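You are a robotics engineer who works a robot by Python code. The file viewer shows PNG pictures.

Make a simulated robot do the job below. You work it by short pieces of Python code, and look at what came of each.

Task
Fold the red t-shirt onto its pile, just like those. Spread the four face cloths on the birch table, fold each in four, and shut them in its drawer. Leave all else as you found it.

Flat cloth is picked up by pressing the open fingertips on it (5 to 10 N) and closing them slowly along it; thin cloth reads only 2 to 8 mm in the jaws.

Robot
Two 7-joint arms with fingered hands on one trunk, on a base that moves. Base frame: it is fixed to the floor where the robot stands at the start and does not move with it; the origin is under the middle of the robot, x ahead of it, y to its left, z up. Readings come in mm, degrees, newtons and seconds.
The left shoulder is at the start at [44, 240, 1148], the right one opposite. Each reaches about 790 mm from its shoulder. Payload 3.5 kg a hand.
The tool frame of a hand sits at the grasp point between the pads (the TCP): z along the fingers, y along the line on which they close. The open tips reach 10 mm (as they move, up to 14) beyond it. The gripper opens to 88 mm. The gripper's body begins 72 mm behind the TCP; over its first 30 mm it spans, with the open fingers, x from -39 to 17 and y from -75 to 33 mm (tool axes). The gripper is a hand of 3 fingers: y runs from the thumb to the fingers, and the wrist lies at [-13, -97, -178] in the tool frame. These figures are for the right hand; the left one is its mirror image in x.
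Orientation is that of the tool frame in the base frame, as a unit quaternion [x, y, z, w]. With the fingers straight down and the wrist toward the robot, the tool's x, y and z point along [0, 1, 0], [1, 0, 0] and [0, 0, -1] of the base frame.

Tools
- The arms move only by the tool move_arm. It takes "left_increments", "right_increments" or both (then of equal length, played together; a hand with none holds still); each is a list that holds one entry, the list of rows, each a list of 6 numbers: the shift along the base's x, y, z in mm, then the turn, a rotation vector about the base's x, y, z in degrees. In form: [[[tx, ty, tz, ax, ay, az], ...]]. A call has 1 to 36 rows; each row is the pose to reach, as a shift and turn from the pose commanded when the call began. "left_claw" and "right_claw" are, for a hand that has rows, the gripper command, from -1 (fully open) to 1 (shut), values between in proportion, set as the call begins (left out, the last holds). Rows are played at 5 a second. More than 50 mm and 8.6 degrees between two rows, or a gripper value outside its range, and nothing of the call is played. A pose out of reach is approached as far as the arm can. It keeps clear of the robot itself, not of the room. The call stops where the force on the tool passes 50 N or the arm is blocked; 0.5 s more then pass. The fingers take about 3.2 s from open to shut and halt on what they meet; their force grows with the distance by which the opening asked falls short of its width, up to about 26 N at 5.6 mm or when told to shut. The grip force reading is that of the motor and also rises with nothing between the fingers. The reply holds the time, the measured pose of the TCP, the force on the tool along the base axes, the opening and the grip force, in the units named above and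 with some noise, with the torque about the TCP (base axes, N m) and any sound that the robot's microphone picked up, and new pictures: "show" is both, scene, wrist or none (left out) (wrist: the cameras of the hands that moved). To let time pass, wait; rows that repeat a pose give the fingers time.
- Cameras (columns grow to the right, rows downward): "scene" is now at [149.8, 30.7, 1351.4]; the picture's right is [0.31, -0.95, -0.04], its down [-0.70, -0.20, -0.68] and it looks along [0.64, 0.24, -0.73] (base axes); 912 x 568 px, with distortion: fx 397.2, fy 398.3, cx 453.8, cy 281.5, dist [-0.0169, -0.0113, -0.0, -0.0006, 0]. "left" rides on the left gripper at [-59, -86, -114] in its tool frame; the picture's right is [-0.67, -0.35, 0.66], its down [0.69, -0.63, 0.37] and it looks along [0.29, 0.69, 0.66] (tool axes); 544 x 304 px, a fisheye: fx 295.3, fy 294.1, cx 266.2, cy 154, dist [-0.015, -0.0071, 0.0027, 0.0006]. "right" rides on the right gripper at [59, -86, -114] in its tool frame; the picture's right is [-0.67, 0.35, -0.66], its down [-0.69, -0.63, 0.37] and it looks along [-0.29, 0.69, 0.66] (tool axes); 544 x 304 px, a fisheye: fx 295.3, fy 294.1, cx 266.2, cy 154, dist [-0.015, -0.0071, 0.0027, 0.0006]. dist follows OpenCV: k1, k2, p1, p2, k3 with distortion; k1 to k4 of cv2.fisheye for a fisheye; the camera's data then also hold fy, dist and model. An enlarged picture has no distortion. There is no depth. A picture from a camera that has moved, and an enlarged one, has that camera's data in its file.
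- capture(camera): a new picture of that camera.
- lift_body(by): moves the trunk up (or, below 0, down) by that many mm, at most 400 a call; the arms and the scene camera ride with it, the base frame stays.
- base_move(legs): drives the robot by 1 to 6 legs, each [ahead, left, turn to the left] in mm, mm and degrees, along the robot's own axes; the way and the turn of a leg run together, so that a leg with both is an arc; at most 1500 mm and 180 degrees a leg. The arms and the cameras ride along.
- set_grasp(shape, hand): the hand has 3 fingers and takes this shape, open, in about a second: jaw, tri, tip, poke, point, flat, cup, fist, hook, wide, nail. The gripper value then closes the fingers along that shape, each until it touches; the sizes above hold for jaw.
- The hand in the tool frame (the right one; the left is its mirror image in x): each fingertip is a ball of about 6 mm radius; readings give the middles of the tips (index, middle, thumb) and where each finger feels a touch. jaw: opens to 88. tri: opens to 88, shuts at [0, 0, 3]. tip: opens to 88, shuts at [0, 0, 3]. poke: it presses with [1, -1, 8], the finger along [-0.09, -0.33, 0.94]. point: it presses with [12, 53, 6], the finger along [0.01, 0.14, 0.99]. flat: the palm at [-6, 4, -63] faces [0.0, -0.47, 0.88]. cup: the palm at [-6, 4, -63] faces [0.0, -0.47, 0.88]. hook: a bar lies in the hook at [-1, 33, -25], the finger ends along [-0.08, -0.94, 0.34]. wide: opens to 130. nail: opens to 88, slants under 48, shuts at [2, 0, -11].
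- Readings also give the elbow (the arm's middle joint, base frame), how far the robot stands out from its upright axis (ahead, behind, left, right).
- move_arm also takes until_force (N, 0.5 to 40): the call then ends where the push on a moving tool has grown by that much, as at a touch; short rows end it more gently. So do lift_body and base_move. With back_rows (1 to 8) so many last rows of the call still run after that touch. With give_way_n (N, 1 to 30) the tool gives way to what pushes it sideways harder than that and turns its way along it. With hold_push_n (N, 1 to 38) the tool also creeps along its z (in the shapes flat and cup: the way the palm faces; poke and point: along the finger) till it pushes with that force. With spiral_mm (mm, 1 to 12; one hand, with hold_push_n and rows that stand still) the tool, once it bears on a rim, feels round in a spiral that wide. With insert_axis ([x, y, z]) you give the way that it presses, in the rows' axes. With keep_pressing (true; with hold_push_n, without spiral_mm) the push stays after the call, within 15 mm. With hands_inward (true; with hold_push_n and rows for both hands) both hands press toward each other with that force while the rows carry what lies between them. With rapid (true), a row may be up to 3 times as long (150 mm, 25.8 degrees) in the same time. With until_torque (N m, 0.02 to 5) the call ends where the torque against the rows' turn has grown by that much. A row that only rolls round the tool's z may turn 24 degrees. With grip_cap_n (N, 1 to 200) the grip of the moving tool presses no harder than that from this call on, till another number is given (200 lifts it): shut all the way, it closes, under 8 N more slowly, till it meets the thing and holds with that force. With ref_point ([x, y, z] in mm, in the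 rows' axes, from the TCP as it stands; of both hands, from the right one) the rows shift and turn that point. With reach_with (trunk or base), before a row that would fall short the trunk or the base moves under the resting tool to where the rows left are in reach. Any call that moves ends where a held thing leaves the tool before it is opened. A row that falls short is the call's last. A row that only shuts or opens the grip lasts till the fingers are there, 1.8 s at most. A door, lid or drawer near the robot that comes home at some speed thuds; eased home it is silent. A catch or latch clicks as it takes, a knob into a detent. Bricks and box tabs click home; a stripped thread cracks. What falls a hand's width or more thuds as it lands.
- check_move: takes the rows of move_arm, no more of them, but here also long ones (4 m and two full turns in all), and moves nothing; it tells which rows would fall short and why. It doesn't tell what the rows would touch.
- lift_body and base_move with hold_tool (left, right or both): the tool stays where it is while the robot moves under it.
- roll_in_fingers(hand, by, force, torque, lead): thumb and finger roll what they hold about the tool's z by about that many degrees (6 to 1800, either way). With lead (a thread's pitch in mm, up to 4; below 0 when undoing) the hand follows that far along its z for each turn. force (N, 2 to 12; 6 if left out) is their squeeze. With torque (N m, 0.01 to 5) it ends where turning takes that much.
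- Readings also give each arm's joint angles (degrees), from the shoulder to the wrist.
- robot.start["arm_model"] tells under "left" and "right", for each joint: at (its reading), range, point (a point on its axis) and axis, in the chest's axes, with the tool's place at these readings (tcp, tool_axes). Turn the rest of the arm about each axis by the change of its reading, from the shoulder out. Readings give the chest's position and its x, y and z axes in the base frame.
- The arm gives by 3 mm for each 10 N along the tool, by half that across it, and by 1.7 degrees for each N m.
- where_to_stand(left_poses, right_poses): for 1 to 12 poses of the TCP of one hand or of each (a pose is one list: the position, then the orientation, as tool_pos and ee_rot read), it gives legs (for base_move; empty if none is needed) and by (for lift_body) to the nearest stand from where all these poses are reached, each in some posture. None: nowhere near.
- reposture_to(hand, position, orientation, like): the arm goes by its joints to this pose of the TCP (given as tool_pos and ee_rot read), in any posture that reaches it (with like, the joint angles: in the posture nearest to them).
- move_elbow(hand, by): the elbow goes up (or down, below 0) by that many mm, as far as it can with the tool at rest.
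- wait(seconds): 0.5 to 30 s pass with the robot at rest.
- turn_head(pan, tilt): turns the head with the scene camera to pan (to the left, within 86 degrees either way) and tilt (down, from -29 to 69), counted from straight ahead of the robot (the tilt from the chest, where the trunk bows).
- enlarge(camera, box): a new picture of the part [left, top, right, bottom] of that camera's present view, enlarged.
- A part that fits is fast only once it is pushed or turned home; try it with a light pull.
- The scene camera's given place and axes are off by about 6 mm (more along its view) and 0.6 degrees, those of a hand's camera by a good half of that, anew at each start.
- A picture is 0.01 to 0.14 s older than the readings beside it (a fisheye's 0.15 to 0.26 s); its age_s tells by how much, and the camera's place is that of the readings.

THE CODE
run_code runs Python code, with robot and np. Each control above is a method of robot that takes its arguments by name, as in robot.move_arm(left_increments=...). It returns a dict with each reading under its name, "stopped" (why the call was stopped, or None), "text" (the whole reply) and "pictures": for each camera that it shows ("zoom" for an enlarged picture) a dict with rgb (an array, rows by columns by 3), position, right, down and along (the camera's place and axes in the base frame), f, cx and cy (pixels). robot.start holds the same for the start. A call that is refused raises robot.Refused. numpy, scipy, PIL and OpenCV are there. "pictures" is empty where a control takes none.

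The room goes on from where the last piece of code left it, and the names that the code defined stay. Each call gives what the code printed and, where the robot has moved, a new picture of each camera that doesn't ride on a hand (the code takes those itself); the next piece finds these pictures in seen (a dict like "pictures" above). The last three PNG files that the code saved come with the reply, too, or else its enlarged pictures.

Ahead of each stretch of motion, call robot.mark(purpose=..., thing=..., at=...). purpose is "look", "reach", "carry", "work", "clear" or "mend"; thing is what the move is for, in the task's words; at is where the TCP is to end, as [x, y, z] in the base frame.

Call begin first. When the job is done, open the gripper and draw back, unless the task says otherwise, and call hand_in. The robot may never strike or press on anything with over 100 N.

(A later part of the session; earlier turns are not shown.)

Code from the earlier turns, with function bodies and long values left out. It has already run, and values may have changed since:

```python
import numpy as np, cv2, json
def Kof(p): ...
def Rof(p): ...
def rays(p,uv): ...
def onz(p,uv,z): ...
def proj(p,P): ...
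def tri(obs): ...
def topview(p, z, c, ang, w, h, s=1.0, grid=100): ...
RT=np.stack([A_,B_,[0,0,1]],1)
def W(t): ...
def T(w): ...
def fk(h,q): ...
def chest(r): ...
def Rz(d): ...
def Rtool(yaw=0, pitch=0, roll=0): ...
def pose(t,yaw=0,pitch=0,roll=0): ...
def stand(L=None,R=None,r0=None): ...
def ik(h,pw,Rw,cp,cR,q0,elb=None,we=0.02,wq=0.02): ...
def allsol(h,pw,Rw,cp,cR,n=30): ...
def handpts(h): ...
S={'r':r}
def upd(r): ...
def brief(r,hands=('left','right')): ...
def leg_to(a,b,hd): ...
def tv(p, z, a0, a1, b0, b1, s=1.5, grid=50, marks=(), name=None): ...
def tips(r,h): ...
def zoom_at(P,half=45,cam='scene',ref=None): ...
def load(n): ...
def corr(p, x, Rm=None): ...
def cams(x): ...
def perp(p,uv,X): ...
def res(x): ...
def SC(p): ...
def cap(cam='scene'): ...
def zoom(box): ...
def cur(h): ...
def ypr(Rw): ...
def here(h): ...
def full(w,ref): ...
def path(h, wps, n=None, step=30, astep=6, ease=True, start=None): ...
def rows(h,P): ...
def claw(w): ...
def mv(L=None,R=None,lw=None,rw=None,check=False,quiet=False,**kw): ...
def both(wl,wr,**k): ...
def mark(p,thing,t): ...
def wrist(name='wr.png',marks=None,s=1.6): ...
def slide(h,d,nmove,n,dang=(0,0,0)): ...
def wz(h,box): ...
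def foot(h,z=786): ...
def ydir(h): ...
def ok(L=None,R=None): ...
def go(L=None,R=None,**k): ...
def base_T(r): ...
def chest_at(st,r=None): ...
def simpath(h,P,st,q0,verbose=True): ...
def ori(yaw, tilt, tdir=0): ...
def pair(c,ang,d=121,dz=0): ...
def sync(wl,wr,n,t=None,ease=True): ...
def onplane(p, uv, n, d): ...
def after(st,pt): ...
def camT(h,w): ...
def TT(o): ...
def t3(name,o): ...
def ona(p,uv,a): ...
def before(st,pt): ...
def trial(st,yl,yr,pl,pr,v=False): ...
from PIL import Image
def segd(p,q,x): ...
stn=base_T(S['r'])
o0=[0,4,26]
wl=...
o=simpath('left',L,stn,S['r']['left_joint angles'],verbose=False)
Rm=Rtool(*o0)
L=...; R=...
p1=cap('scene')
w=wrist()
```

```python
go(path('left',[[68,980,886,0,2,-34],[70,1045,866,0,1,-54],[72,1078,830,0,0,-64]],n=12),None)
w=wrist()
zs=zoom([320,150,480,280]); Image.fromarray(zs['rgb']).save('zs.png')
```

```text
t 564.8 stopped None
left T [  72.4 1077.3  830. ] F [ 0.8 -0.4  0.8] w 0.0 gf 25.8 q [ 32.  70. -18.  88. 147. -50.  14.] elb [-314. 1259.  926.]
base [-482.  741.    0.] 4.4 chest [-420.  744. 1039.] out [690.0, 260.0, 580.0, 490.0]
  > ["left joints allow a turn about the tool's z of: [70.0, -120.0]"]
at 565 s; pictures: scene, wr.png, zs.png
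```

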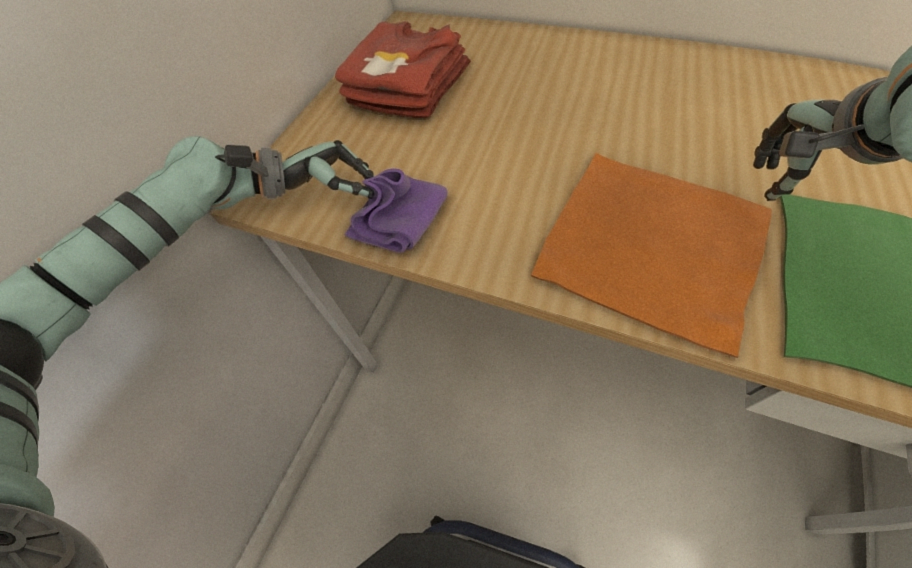

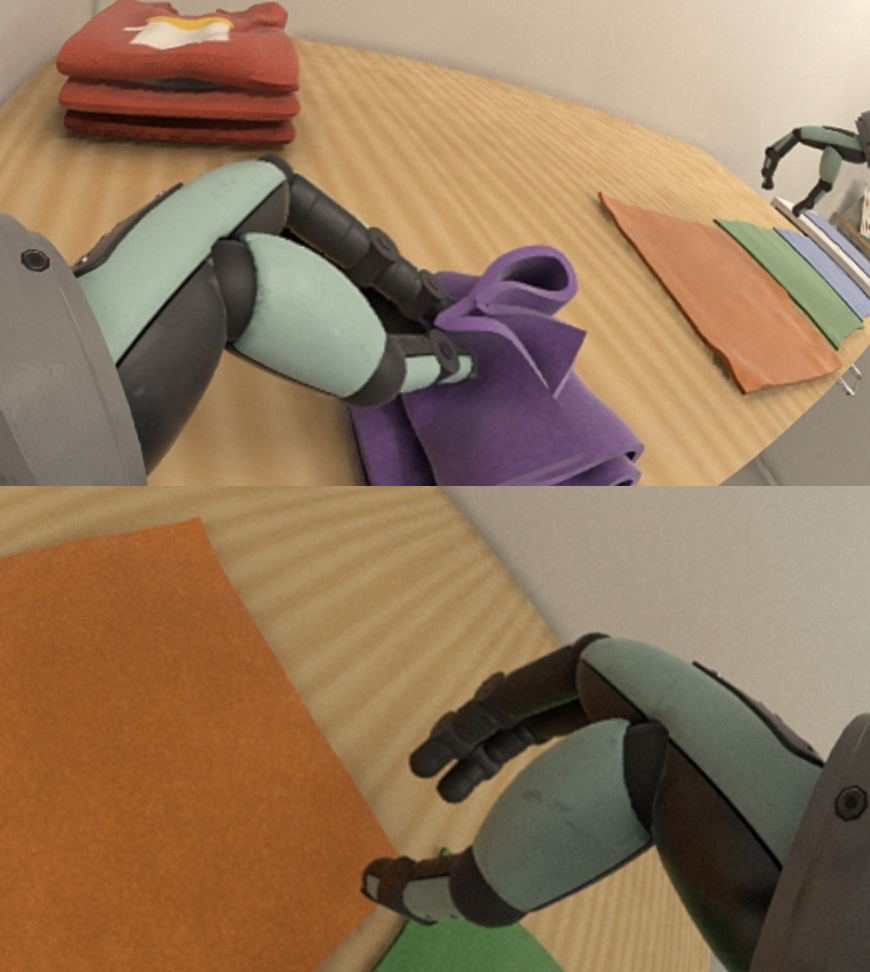

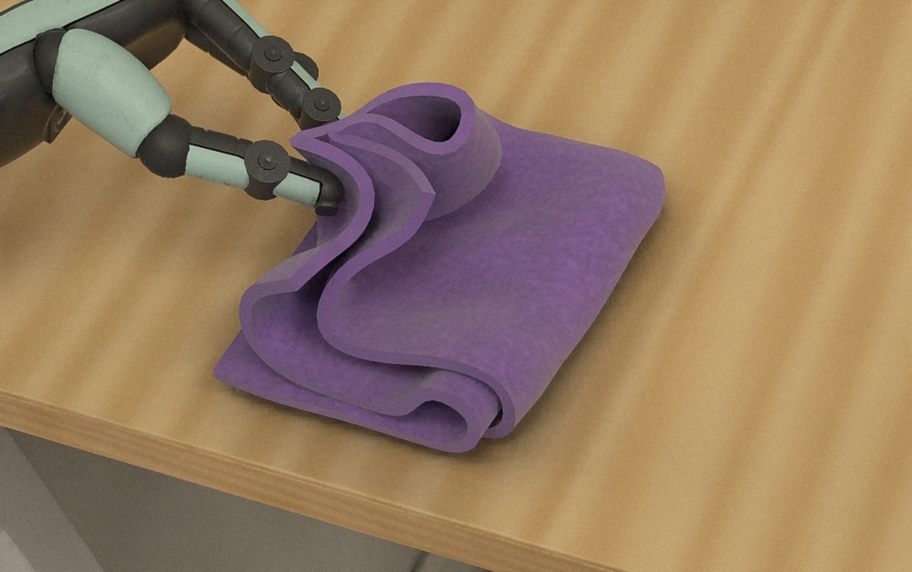

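```python
L=path('left',[[73,1094,822,0,0,-75]],n=4)
go(L,None)
zs=zoom([320,150,480,280]); Image.fromarray(zs['rgb']).save('zs0.png')
mark('clear','purple face cloth',[73,1110,860])
mv(slide('left',[0,4,0],6,7),None,lw=66)
zs=zoom([320,150,480,280]); Image.fromarray(zs['rgb']).save('zs.png')
```

```text
t 566.2 stopped None
left T [  72.8 1094.1  822.1] F [ 0.3 -0.3  1.5] w 0.0 gf 25.8 q [ 30.  59.  -9.  78. 153. -63.  15.] elb [-313. 1236.  879.]
base [-482.  741.    0.] 4.4 chest [-420.  744. 1038.] out [690.0, 260.0, 560.0, 490.0]
  > ["left joints allow a turn about the tool's z of: [60.0, -110.0]"]
t 568.3 stopped None
left T [  73.  1098.6  821.9] F [1.  0.6 1.6] w 65.3 gf 0.0 q [ 30.  56.  -3.  77. 148. -68.  20.] elb [-311. 1226.  865.]
base [-482.  741.    0.] 4.4 chest [-420.  744. 1039.] out [690.0, 260.0, 560.0, 490.0]
  > ["left joints allow a turn about the tool's z of: [60.0, -110.0]"]
at 568 s; pictures: scene, zs0.png, zs.png
```

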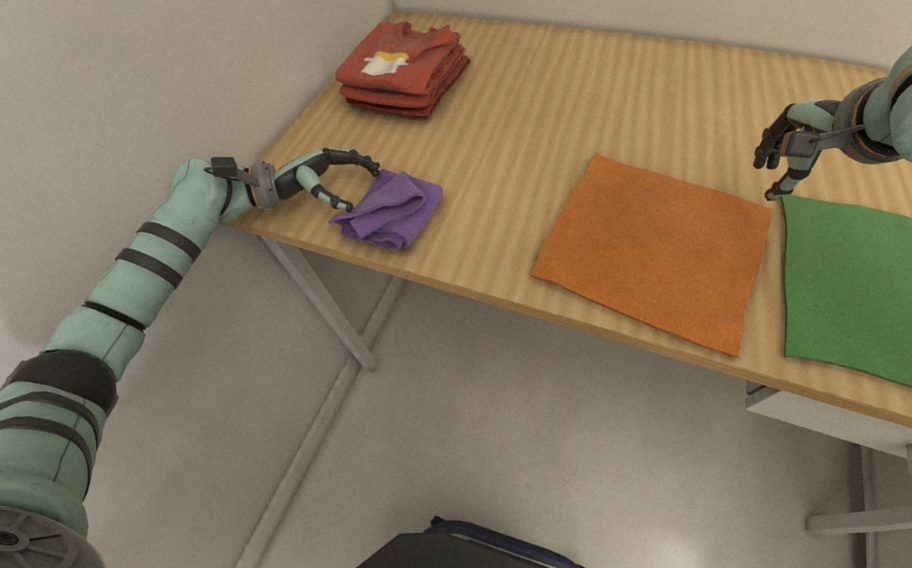

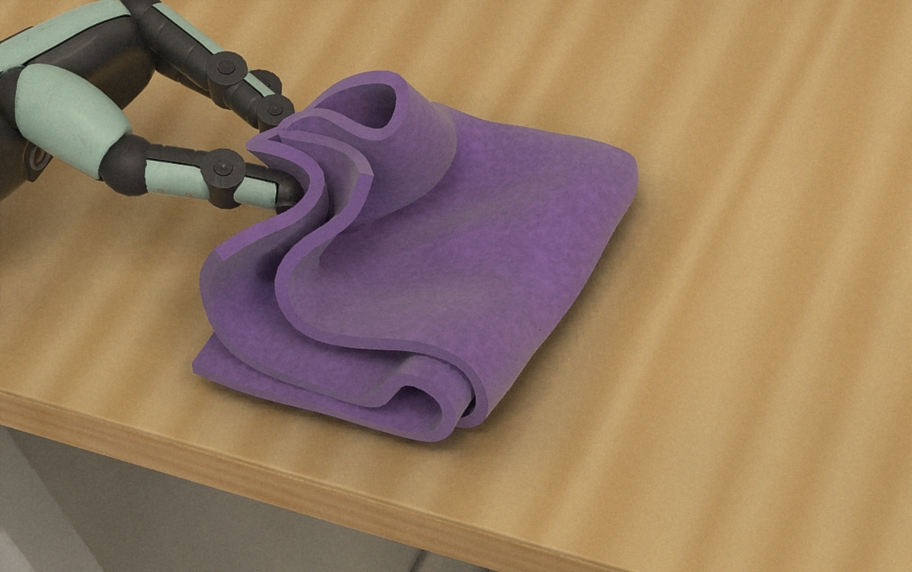

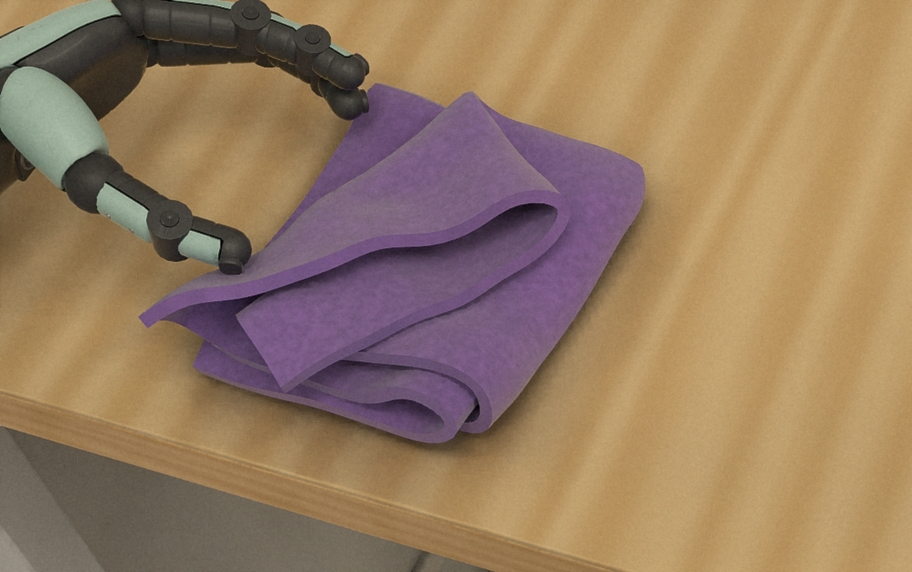

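```python
zl=wz('left',[200,120,420,304]); Image.fromarray(zl['rgb']).save('zl.png')
tv(zs,805,-20,160,960,1140,s=4,grid=20,name='c1.png');
```

```text
at 568 s; pictures: zl.png, c1.png
```

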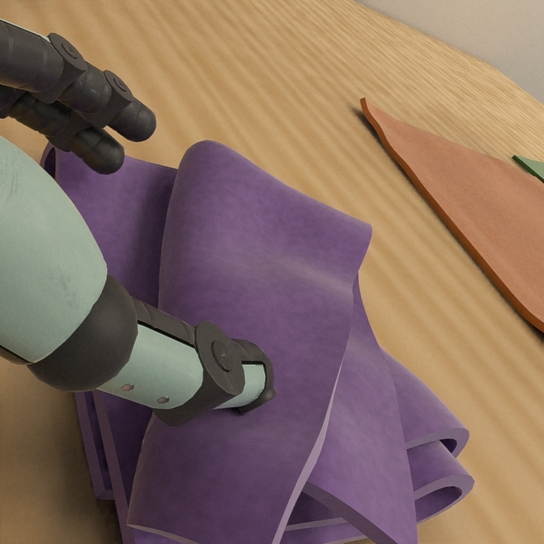

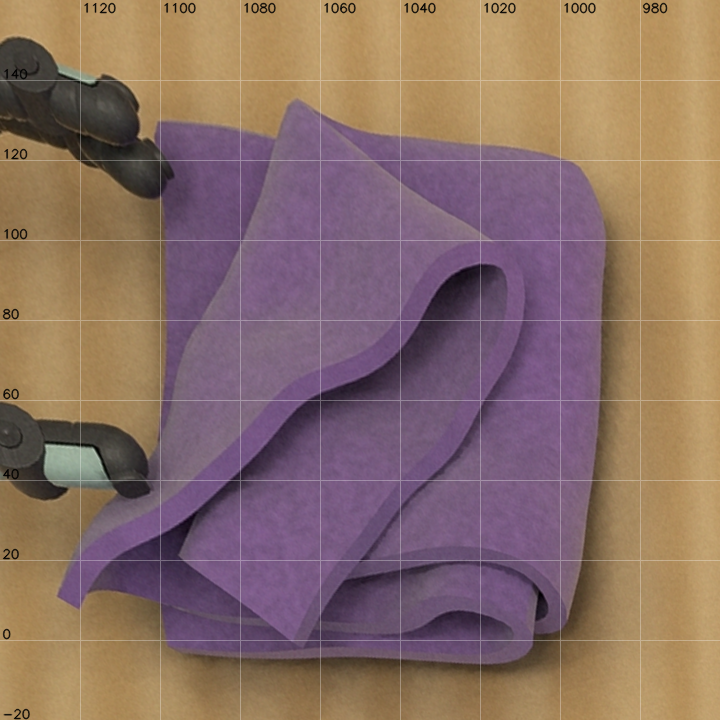

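```python
t3('loop top',[(zl,(370,228)),(zs,(553,193))])
t3('crease far',[(zl,(200,143)),(zs,(469,93))])
t3('outer corner',[(zl,(128,524)),(zs,(141,317))])
t3('edge mid',[(zl,(335,395)),(zs,(330,248))])
t3('bottom FL',[(zl,(52,143)),(zs,(376,86))])
t3('bottom NL',[(zl,(98,497)),(zs,(196,368))])
t3('fold NR',[(zl,(468,436)),(zs,(492,420))])
t3('fold NR2',[(zl,(472,484)),(zs,(460,428))])
```

```text
loop top [  83. 1009.  823.] [0.7 0.7]
crease far [ 124. 1059.  815.] [0.4 0.4]
outer corner [  15. 1126.  804.] [2.8 2.8]
edge mid [  36. 1067.  820.] [6.9 6.9]
bottom FL [ 135. 1105.  796.] [0.9 0.9]
bottom NL [  23. 1117.  779.] [8. 8.]
fold NR [  16. 1001.  800.] [4.1 4.1]
fold NR2 [   8. 1010.  798.] [1.2 1.2]
at 568 s; pictures: none, as the robot has not moved
```

```python
def ball2tcp(h,pt,o,wd):
    sx=-1 if h=='left' else 1
    off=RT.T@Rtool(*o)@np.array([-2*sx,wd/2+6,2.5]); return [*(np.array(pt,float)-off),*o]
os_=[-64,-24,0]
wl=[[70,1090,870,-10,-5,-50],ball2tcp('left',[64,1000,862],os_,60),ball2tcp('left',[65,998,811],os_,60)]
L=path('left',wl,step=30,astep=7)
o=simpath('left',L,base_T(S['r']),S['r']['left_joint angles'],verbose=False); print(len(L),[int(x[3][1]) for x in o],o[-1][0].round())
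mark('mend','purple face cloth',L[-1])
mv(L,None,check=True)
```

```text
19 [1231, 1238, 1245, 1250, 1252, 1251, 1247, 1240, 1232, 1224, 1216, 1210, 1206, 1203, 1201, 1200, 1199, 1198, 1197] [  68.   59.  -36.   95.  119. -115.   13.]
every row is in reach
at 568 s; pictures: scene
```

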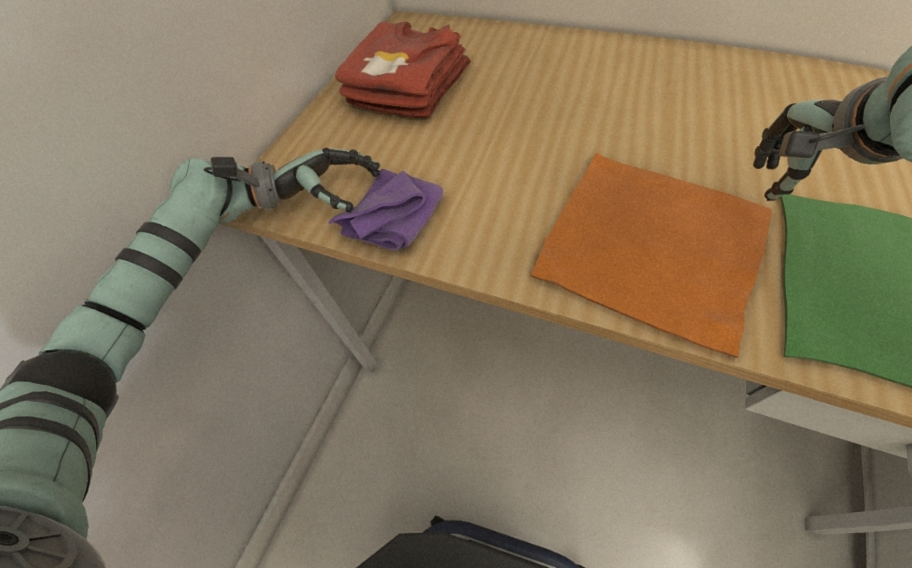

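```python
go(L,None,lw=60)
print(T(tips(S['r'],'left')).round(1))
w=wrist()
zs=zoom([320,150,480,280]); Image.fromarray(zs['rgb']).save('zs.png')
```

```text
Traceback (most recent call last):
  File "code247", line 1, in <module>
    go(L,None,lw=60)
    ~~^^^^^^^^^^^^^^
  File "code51", line 9, in go
    ok(L,R); return mv(L,R,**k)
                    ~~^^^^^^^^^
  File "code18", line 35, in mv
    r=upd(robot.move_arm(**a,**kw))
          ~~~~~~~~~~~~~~^^^^^^^^^^
Refused: row 8 steps farther than a row can; nothing moved
at 568 s; pictures: scene
```

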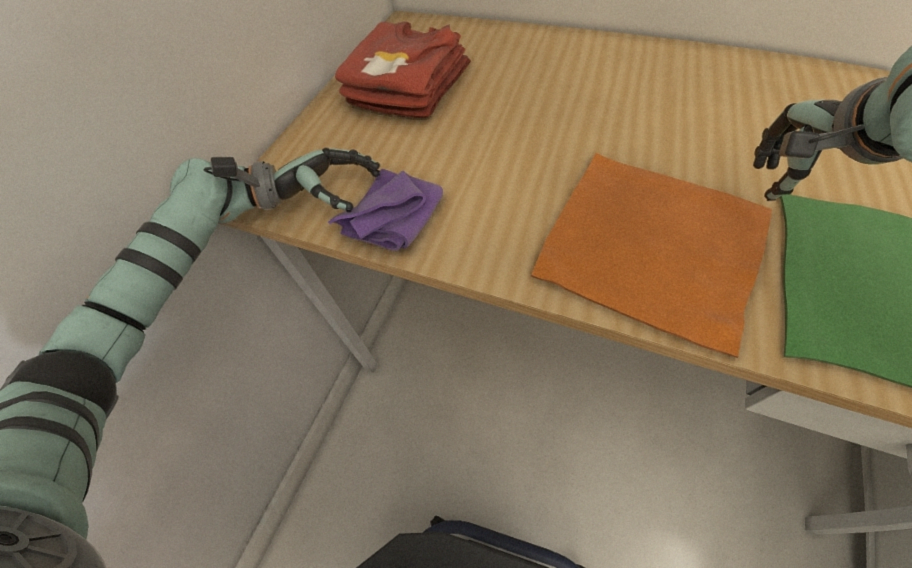

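```python
L=path('left',wl,step=30,astep=5.5)
go(L,None,lw=60)
print(T(tips(S['r'],'left')).round(1))
w=wrist()
zs=zoom([320,150,480,280]); Image.fromarray(zs['rgb']).save('zs.png')
```

```text
t 573.5 stopped None
left T [  49.4 1025.3  827.7] F [-0.7  0.2  0.1] w 60.5 gf 0.0 q [  68.   59.  -36.   96.  119. -114.   14.] elb [-183. 1199.  964.]
base [-482.  741.    0.] 4.4 chest [-420.  744. 1039.] out [690.0, 260.0, 510.0, 490.0]
  > ["left joints allow a turn about the tool's z of: [60.0, -150.0]"]
[[  58.7  995.   810.8]
 [  71.4 1000.6  810. ]
 [  34.7 1057.5  839.8]]
at 573 s; pictures: scene, wr.png, zs.png
```

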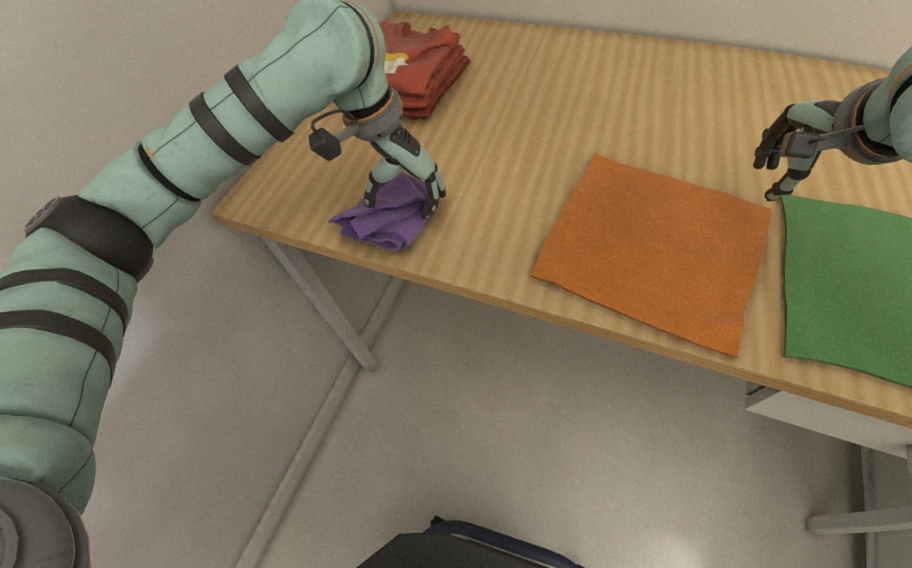

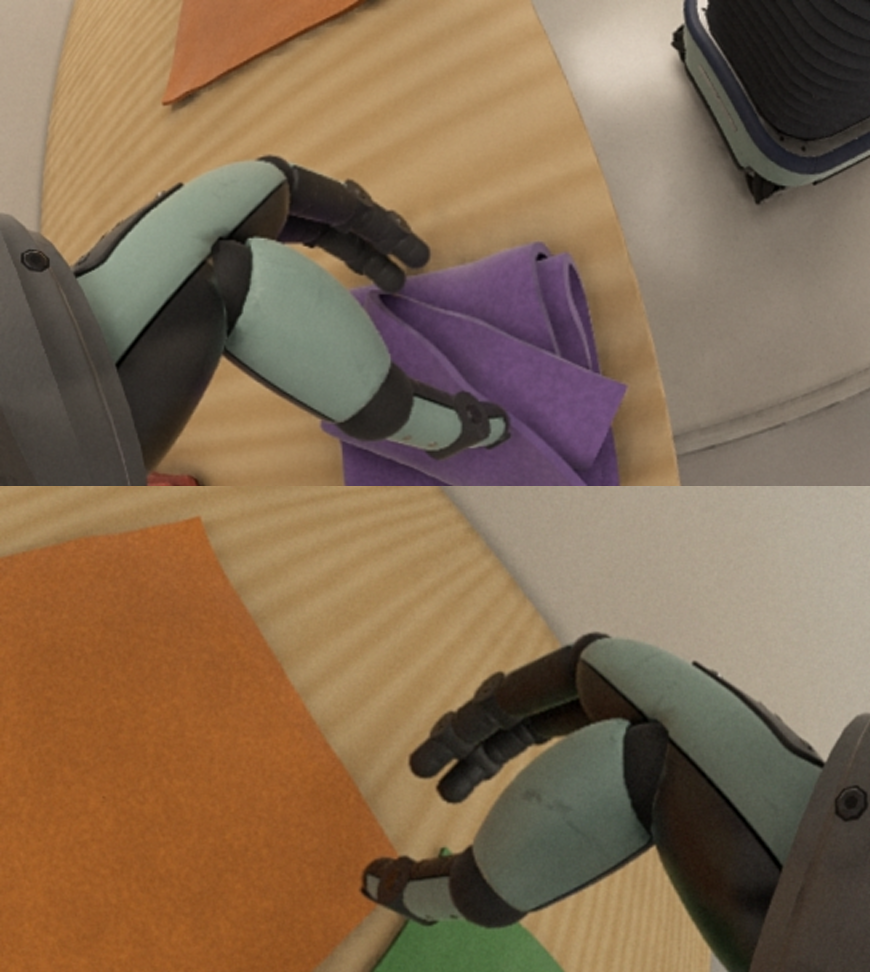

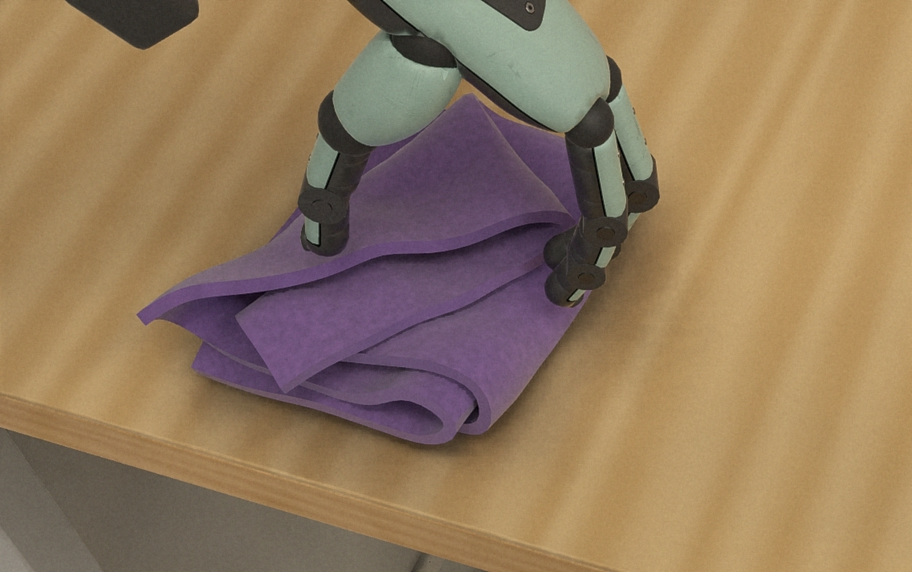

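```python
pts=[[68,1004,806.5],[76,1018,806],[82,1032,818],[91,1050,836]]
go(path('left',[ball2tcp('left',p_,os_,60) for p_ in pts],n=9,ease=False),None)
zs=zoom([320,150,480,280]); Image.fromarray(zs['rgb']).save('zs.png')
w=wrist()
```

```text
t 575.6 stopped None
left T [  75.7 1077.7  853.4] F [-0.7 -0.6 -1. ] w 60.5 gf 0.0 q [  71.   61.  -34.   85.  123. -118.    6.] elb [-181. 1203.  983.]
base [-482.  741.    0.] 4.4 chest [-420.  744. 1039.] out [690.0, 260.0, 520.0, 490.0]
  > ["left joints allow a turn about the tool's z of: [50.0, -130.0]"]
at 576 s; pictures: scene, zs.png, wr.png
```

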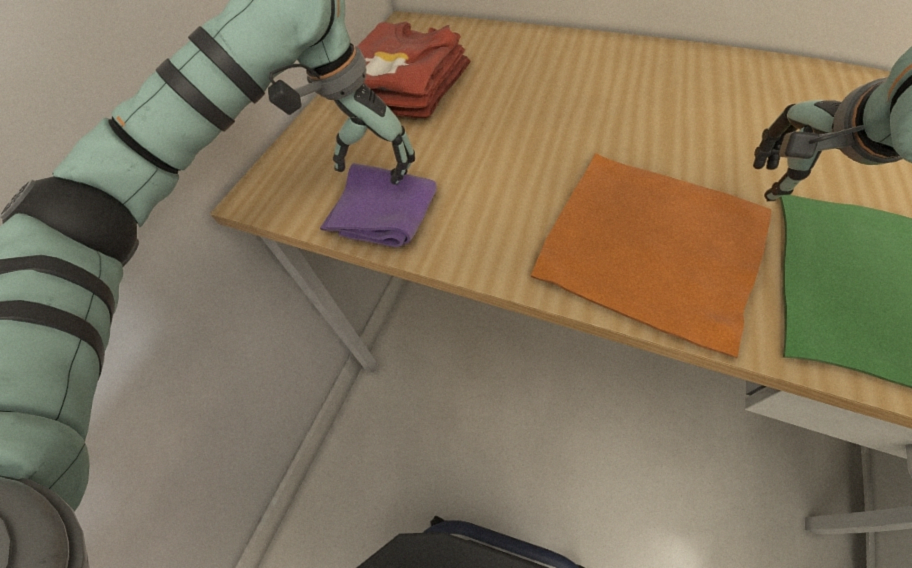

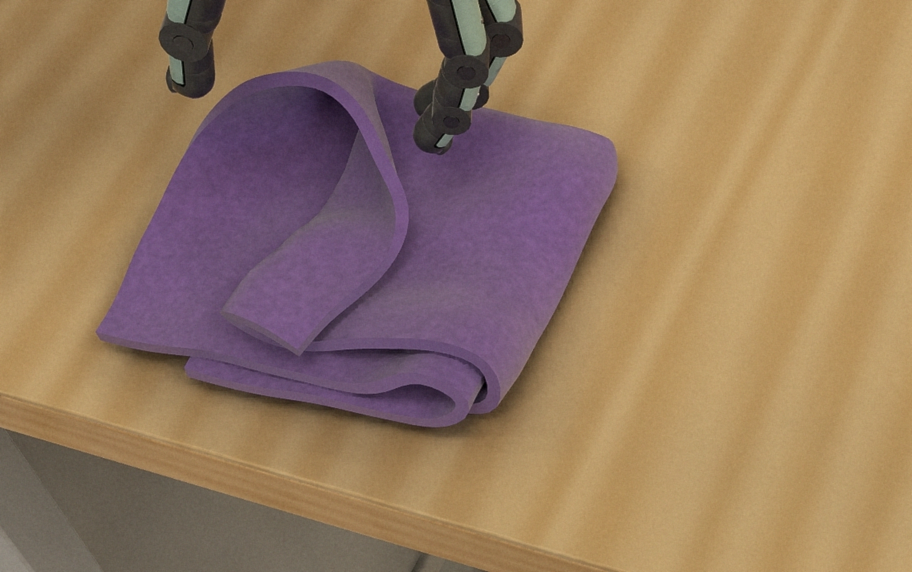

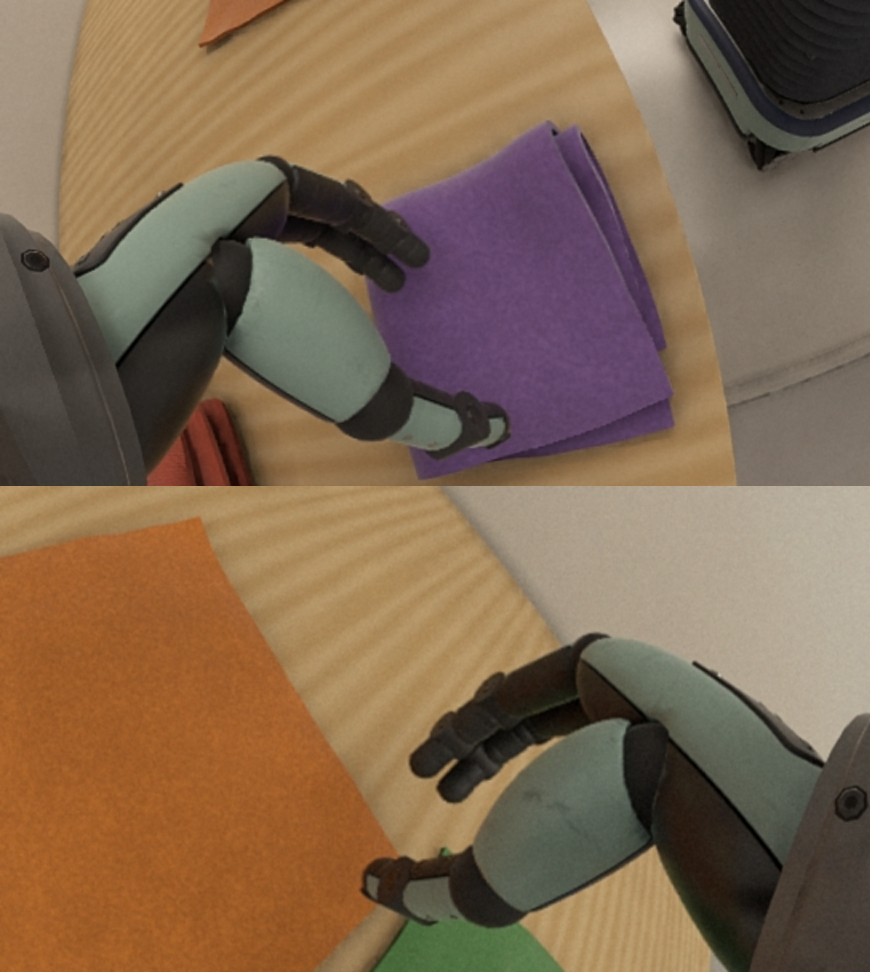

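```python
zs=zoom([300,150,460,270]); Image.fromarray(zs['rgb']).save('zs.png')
zl=wz('left',[215,60,450,304])
Image.fromarray(np.hstack([tv(zs,795,-20,160,970,1170,s=3.5,grid=20),tv(zl,795,-20,160,970,1170,s=3.5,grid=20)])).save('c1.png')
```

```text
at 576 s; pictures: zs.png, c1.png
```

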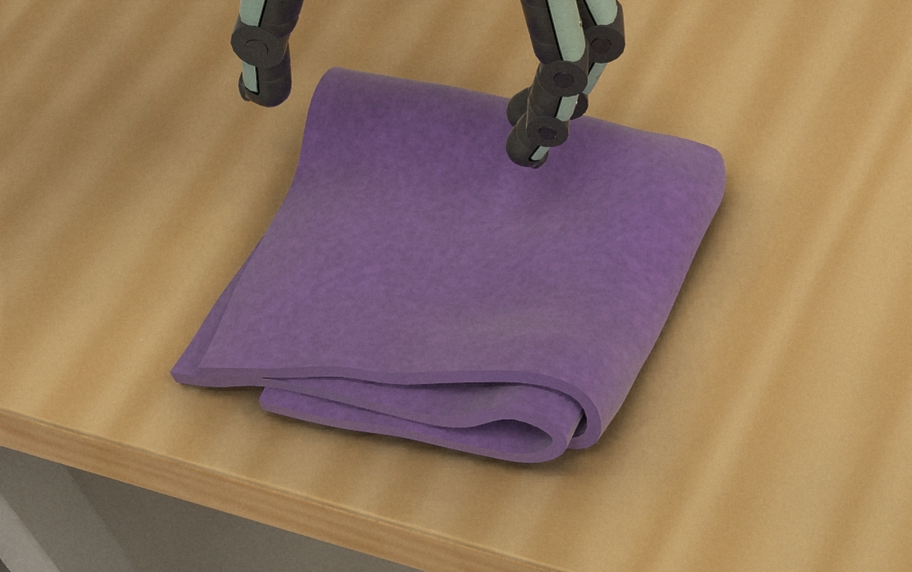

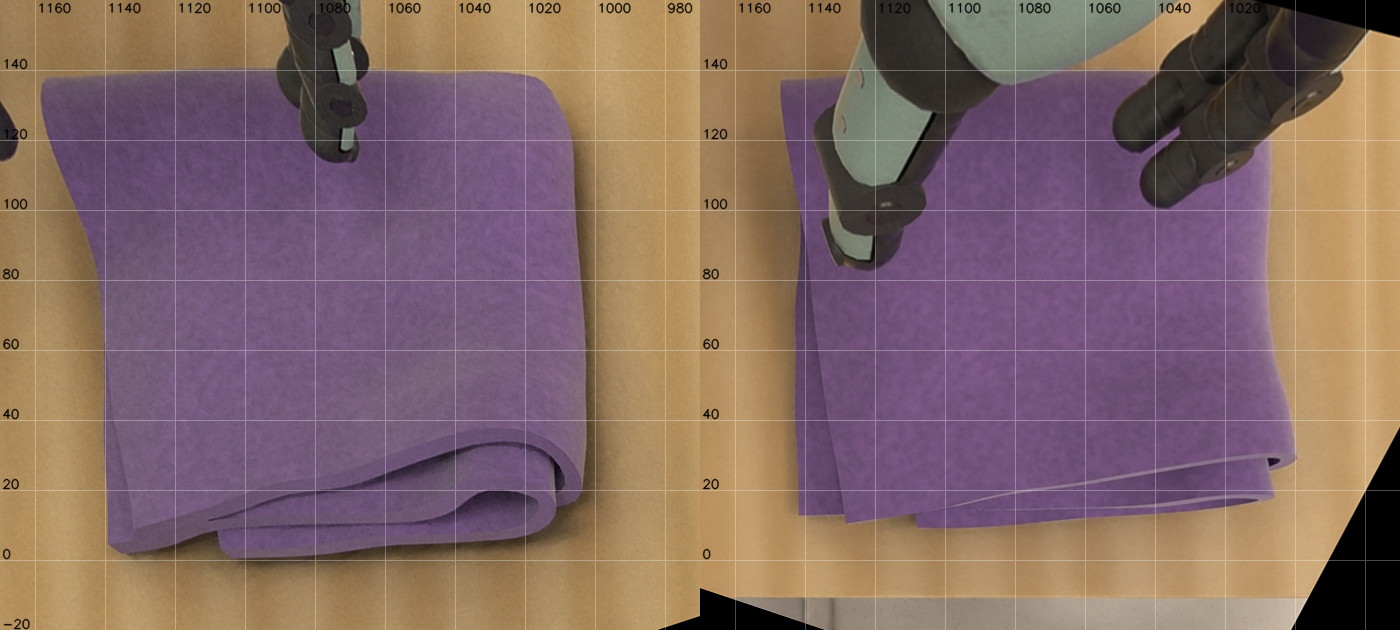

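```python
op=[-8,1,0]
mark('mend','purple face cloth',[74,1123,797])
L=path('left',[[74,1118,850,-16,-2,0],[74,1123,806,*op]],step=25,astep=6)
go(L,None,lw=40)
print(foot('left').round())
mv(slide('left',[0,0,0],1,5),None,hold_push_n=6)
w=wrist()
```

```text
t 579.4 stopped None
left T [  73.5 1122.9  805.5] F [0.2 0.4 0.8] w 39.4 gf 0.0 q [ 39.  69. -15. 106.  82. -78.  43.] elb [-291. 1255.  935.]
base [-482.  741.    0.] 4.4 chest [-420.  744. 1038.] out [690.0, 260.0, 580.0, 490.0]
  > ["left joints allow a turn about the tool's z of: [120.0, -80.0]"]
[[  99. 1114.  786.]
 [ 101. 1129.  786.]
 [  48. 1127.  786.]]
t 580.8 stopped None
left T [  73.8 1122.7  801. ] F [-0.5 -1.1  2.5] w 38.9 gf 0.2 q [ 39.  69. -15. 106.  81. -77.  43.] elb [-291. 1254.  932.]
base [-482.  741.    0.] 4.4 chest [-420.  744. 1038.] out [690.0, 260.0, 580.0, 490.0]
  > ["left joints allow a turn about the tool's z of: [120.0, -80.0]"]
at 581 s; pictures: scene, wr.png
```

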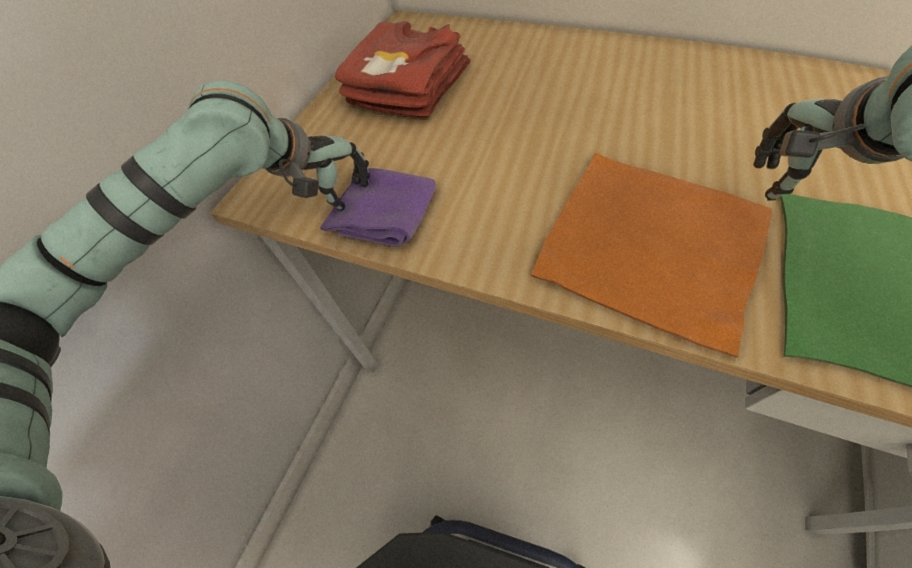

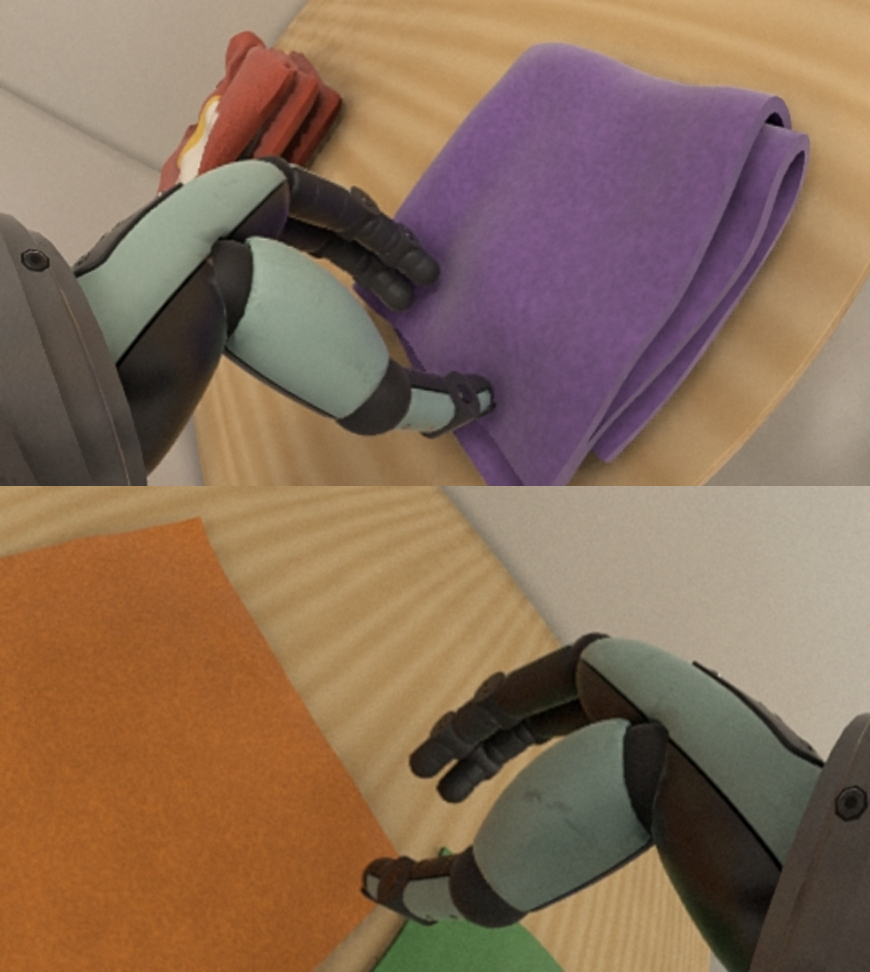

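```python
go(path('left',[[74,1125,808,0,1,0],[74,1126,803,8,1,0]],n=4),None)
print(foot('left').round())
mv(slide('left',[0,0,0],1,5),None,hold_push_n=6)
r=mv(slide('left',[0,0,0],1,9),None,lw=0,hold_push_n=6)
go(path('left',[[74,1116,830,8,1,8],[74,1080,866,8,1,22],[74,1050,880,8,1,28]],n=9),None)
zs=zoom([300,130,460,270]); Image.fromarray(zs['rgb']).save('zs.png')
w=wrist()
```

```text
t 582.6 stopped None
left T [  73.2 1126.5  801.5] F [-1.2  1.2  0.7] w 39.4 gf 0.2 q [ 41.  69. -18. 109.  74. -86.  67.] elb [-284. 1253.  934.]
base [-482.  741.    0.] 4.4 chest [-420.  744. 1038.] out [690.0, 260.0, 570.0, 490.0]
  > ["left joints allow a turn about the tool's z of: [140.0, -70.0]"]
[[ 100. 1126.  786.]
 [  98. 1139.  786.]
 [  48. 1123.  786.]]
t 584.0 stopped None
left T [  73.3 1126.5  797.9] F [0.8 0.8 4.3] w 39.6 gf 0.0 q [ 40.  68. -19. 109.  73. -85.  66.] elb [-285. 1252.  932.]
base [-482.  741.    0.] 4.4 chest [-421.  744. 1038.] out [690.0, 260.0, 570.0, 490.0]
  > ["left joints allow a turn about the tool's z of: [140.0, -70.0]"]
t 587.6 stopped None
left T [  73.5 1126.5  797.2] F [0.9 0.7 6. ] w 1.3 gf 26.4 q [ 40.  68. -19. 109.  72. -85.  66.] elb [-285. 1252.  931.]
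base [-482.  741.    0.] 4.4 chest [-421.  744. 1038.] out [690.0, 260.0, 570.0, 490.0]
  > ["left joints allow a turn about the tool's z of: [140.0, -70.0]"]
t 590.0 stopped None
left T [  74.1 1049.9  878.3] F [-1.3  2.   1.4] w 0.0 gf 25.8 q [  72.   60.  -43.  115.   88. -138.   99.] elb [-176. 1196.  975.]
base [-482.  741.    0.] 4.4 chest [-420.  744. 1038.] out [690.0, 260.0, 500.0, 490.0]
  > ["left joints allow a turn about the tool's z of: [130.0, -40.0]"]
at 590 s; pictures: scene, zs.png, wr.png
```

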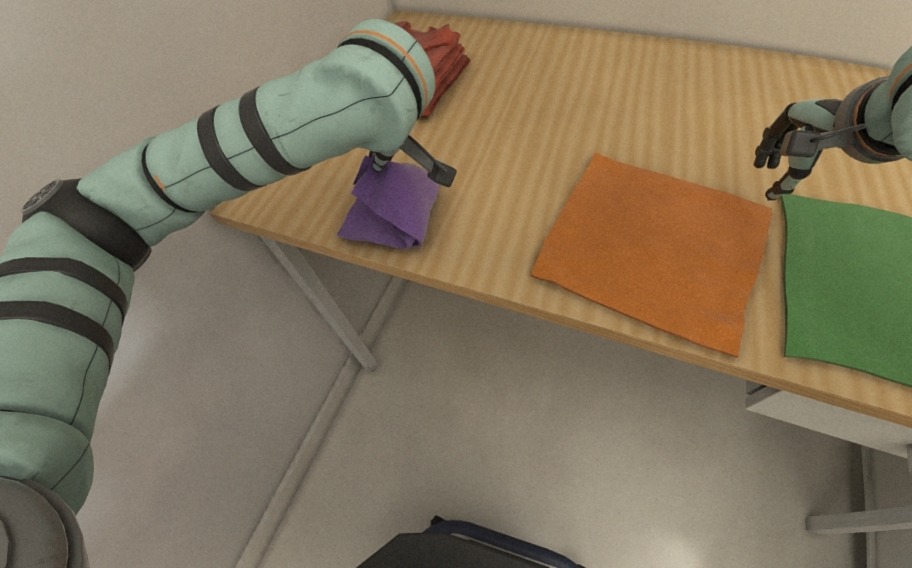

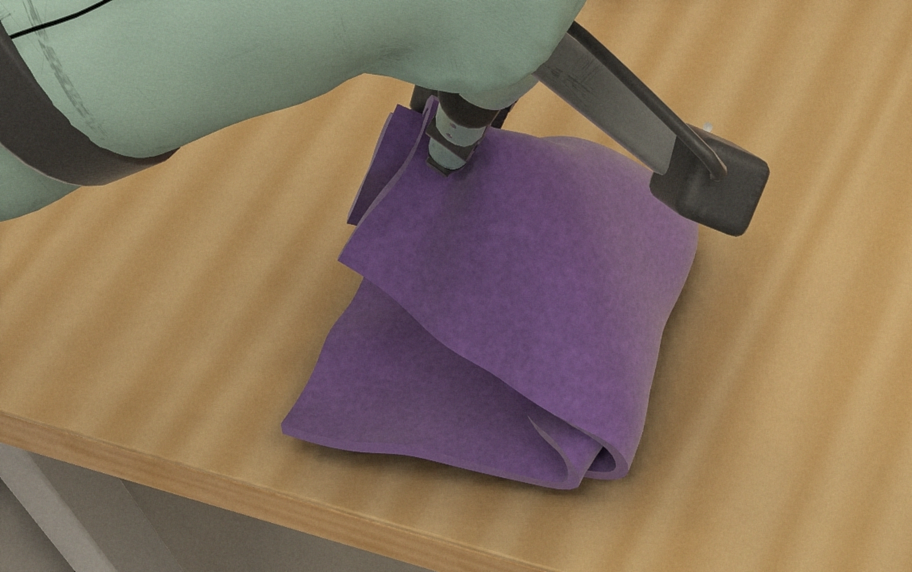

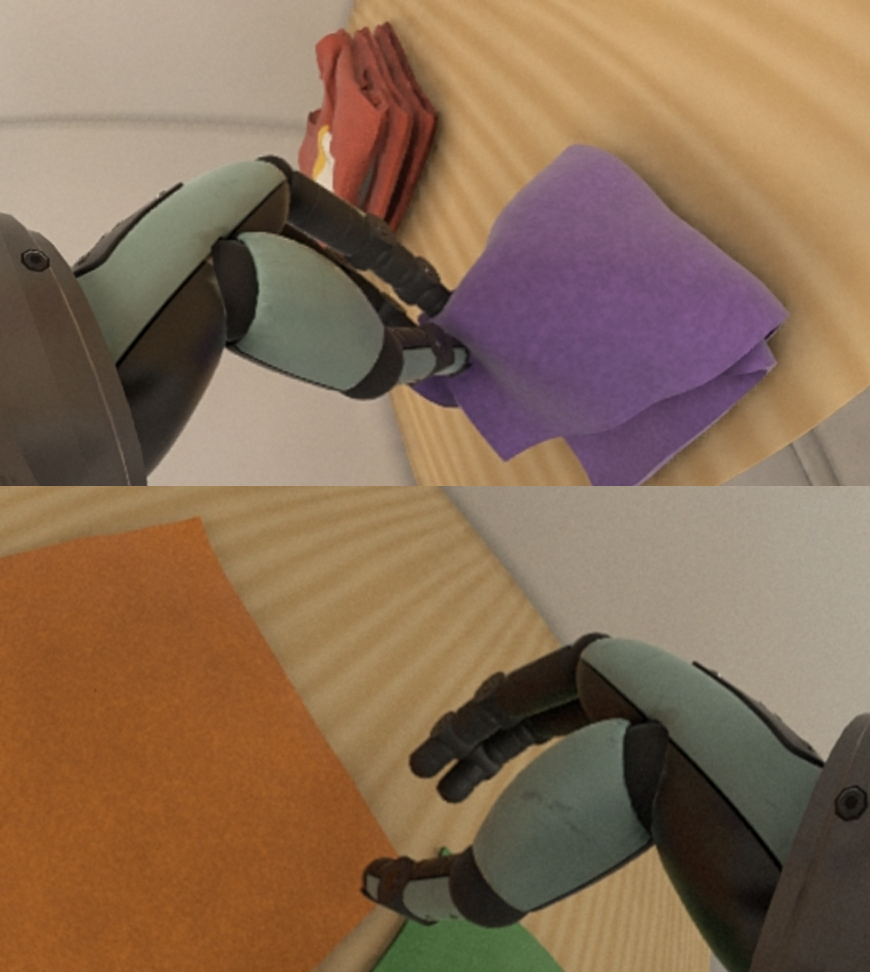

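```python
e=T(onz(zs,[(283,428),(330,340),(360,285)],789)); print(e.round())
bt=float(e[:2,1].mean())-12
go(path('left',[[58,1062,868,6,1,22],[58,bt-10,842,4,1,12],[68,bt-2,820,4,1,4],[74,bt,808,4,1,0]],n=10),None)
zs=zoom([300,130,460,270]); Image.fromarray(zs['rgb']).save('zs.png')
w=wrist()
```

```text
[[   4. 1111.  789.]
 [  45. 1116.  789.]
 [  73. 1118.  789.]]
t 592.4 stopped None
left T [  73.5 1102.1  809.7] F [-0.2  0.2  3.8] w 0.0 gf 26.8 q [ 42.  66. -19. 111.  74. -88.  66.] elb [-276. 1246.  929.]
base [-482.  741.    0.] 4.4 chest [-421.  744. 1040.] out [690.0, 260.0, 570.0, 490.0]
  > ["left joints allow a turn about the tool's z of: [130.0, -70.0]"]
at 592 s; pictures: scene, zs.png, wr.png
```

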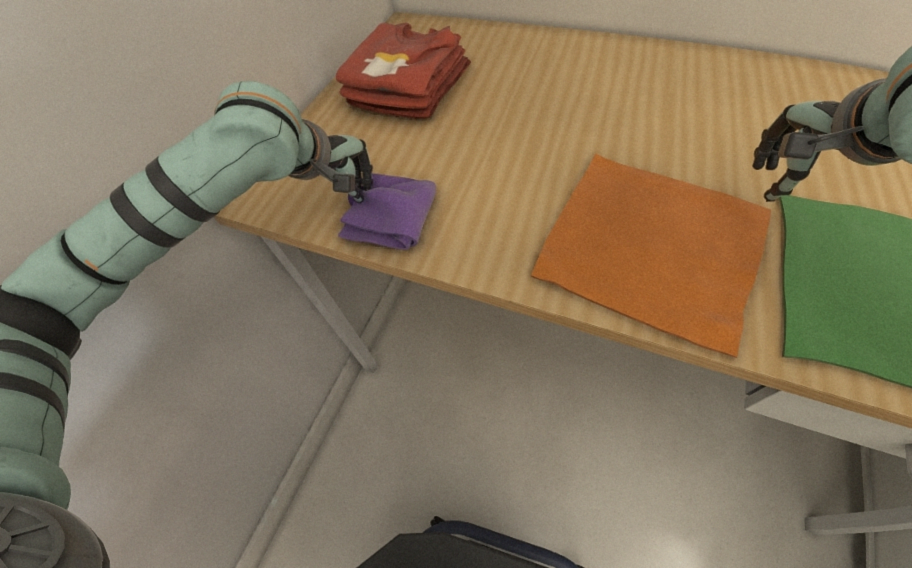

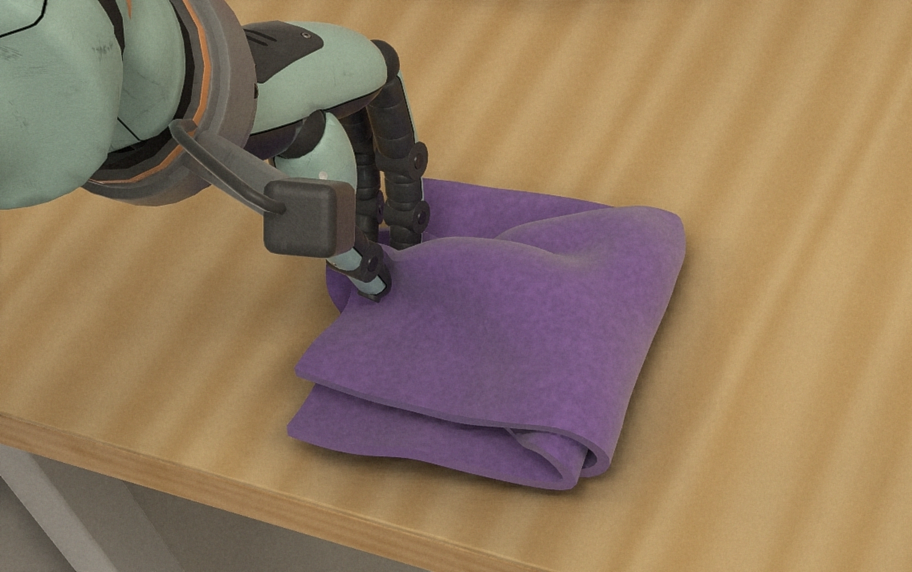

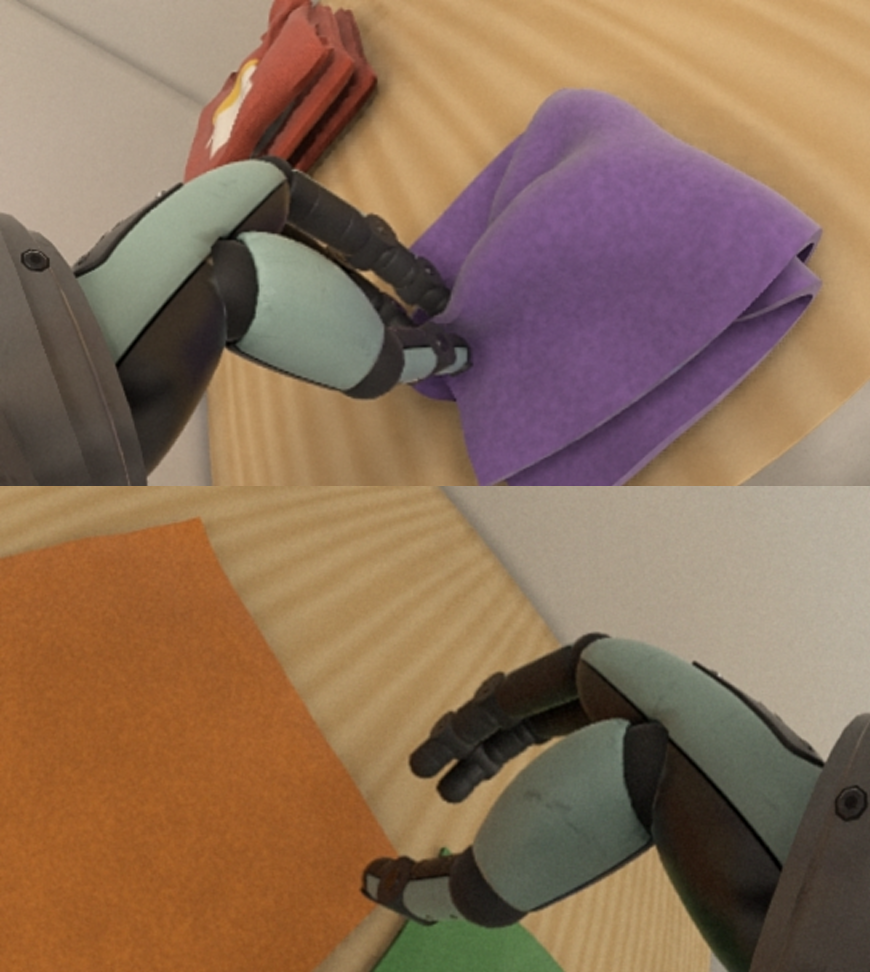

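```python
go(path('left',[[74,1092,842,4,-10,6],[66,1068,872,4,-32,14]],n=8),None)
zs=zoom([300,130,460,270]); Image.fromarray(zs['rgb']).save('zs.png')
w=wrist()
```

```text
t 594.5 stopped None
left T [  66.3 1067.2  870.2] F [-0.5 -0.5 -0.4] w 0.0 gf 26.0 q [  81.   61.  -47.   89.  120. -134.   81.] elb [-162. 1190. 1015.]
base [-482.  741.    0.] 4.4 chest [-420.  744. 1040.] out [690.0, 260.0, 500.0, 490.0]
  > ["left joints allow a turn about the tool's z of: [70.0, -90.0]"]
at 595 s; pictures: scene, zs.png, wr.png
```

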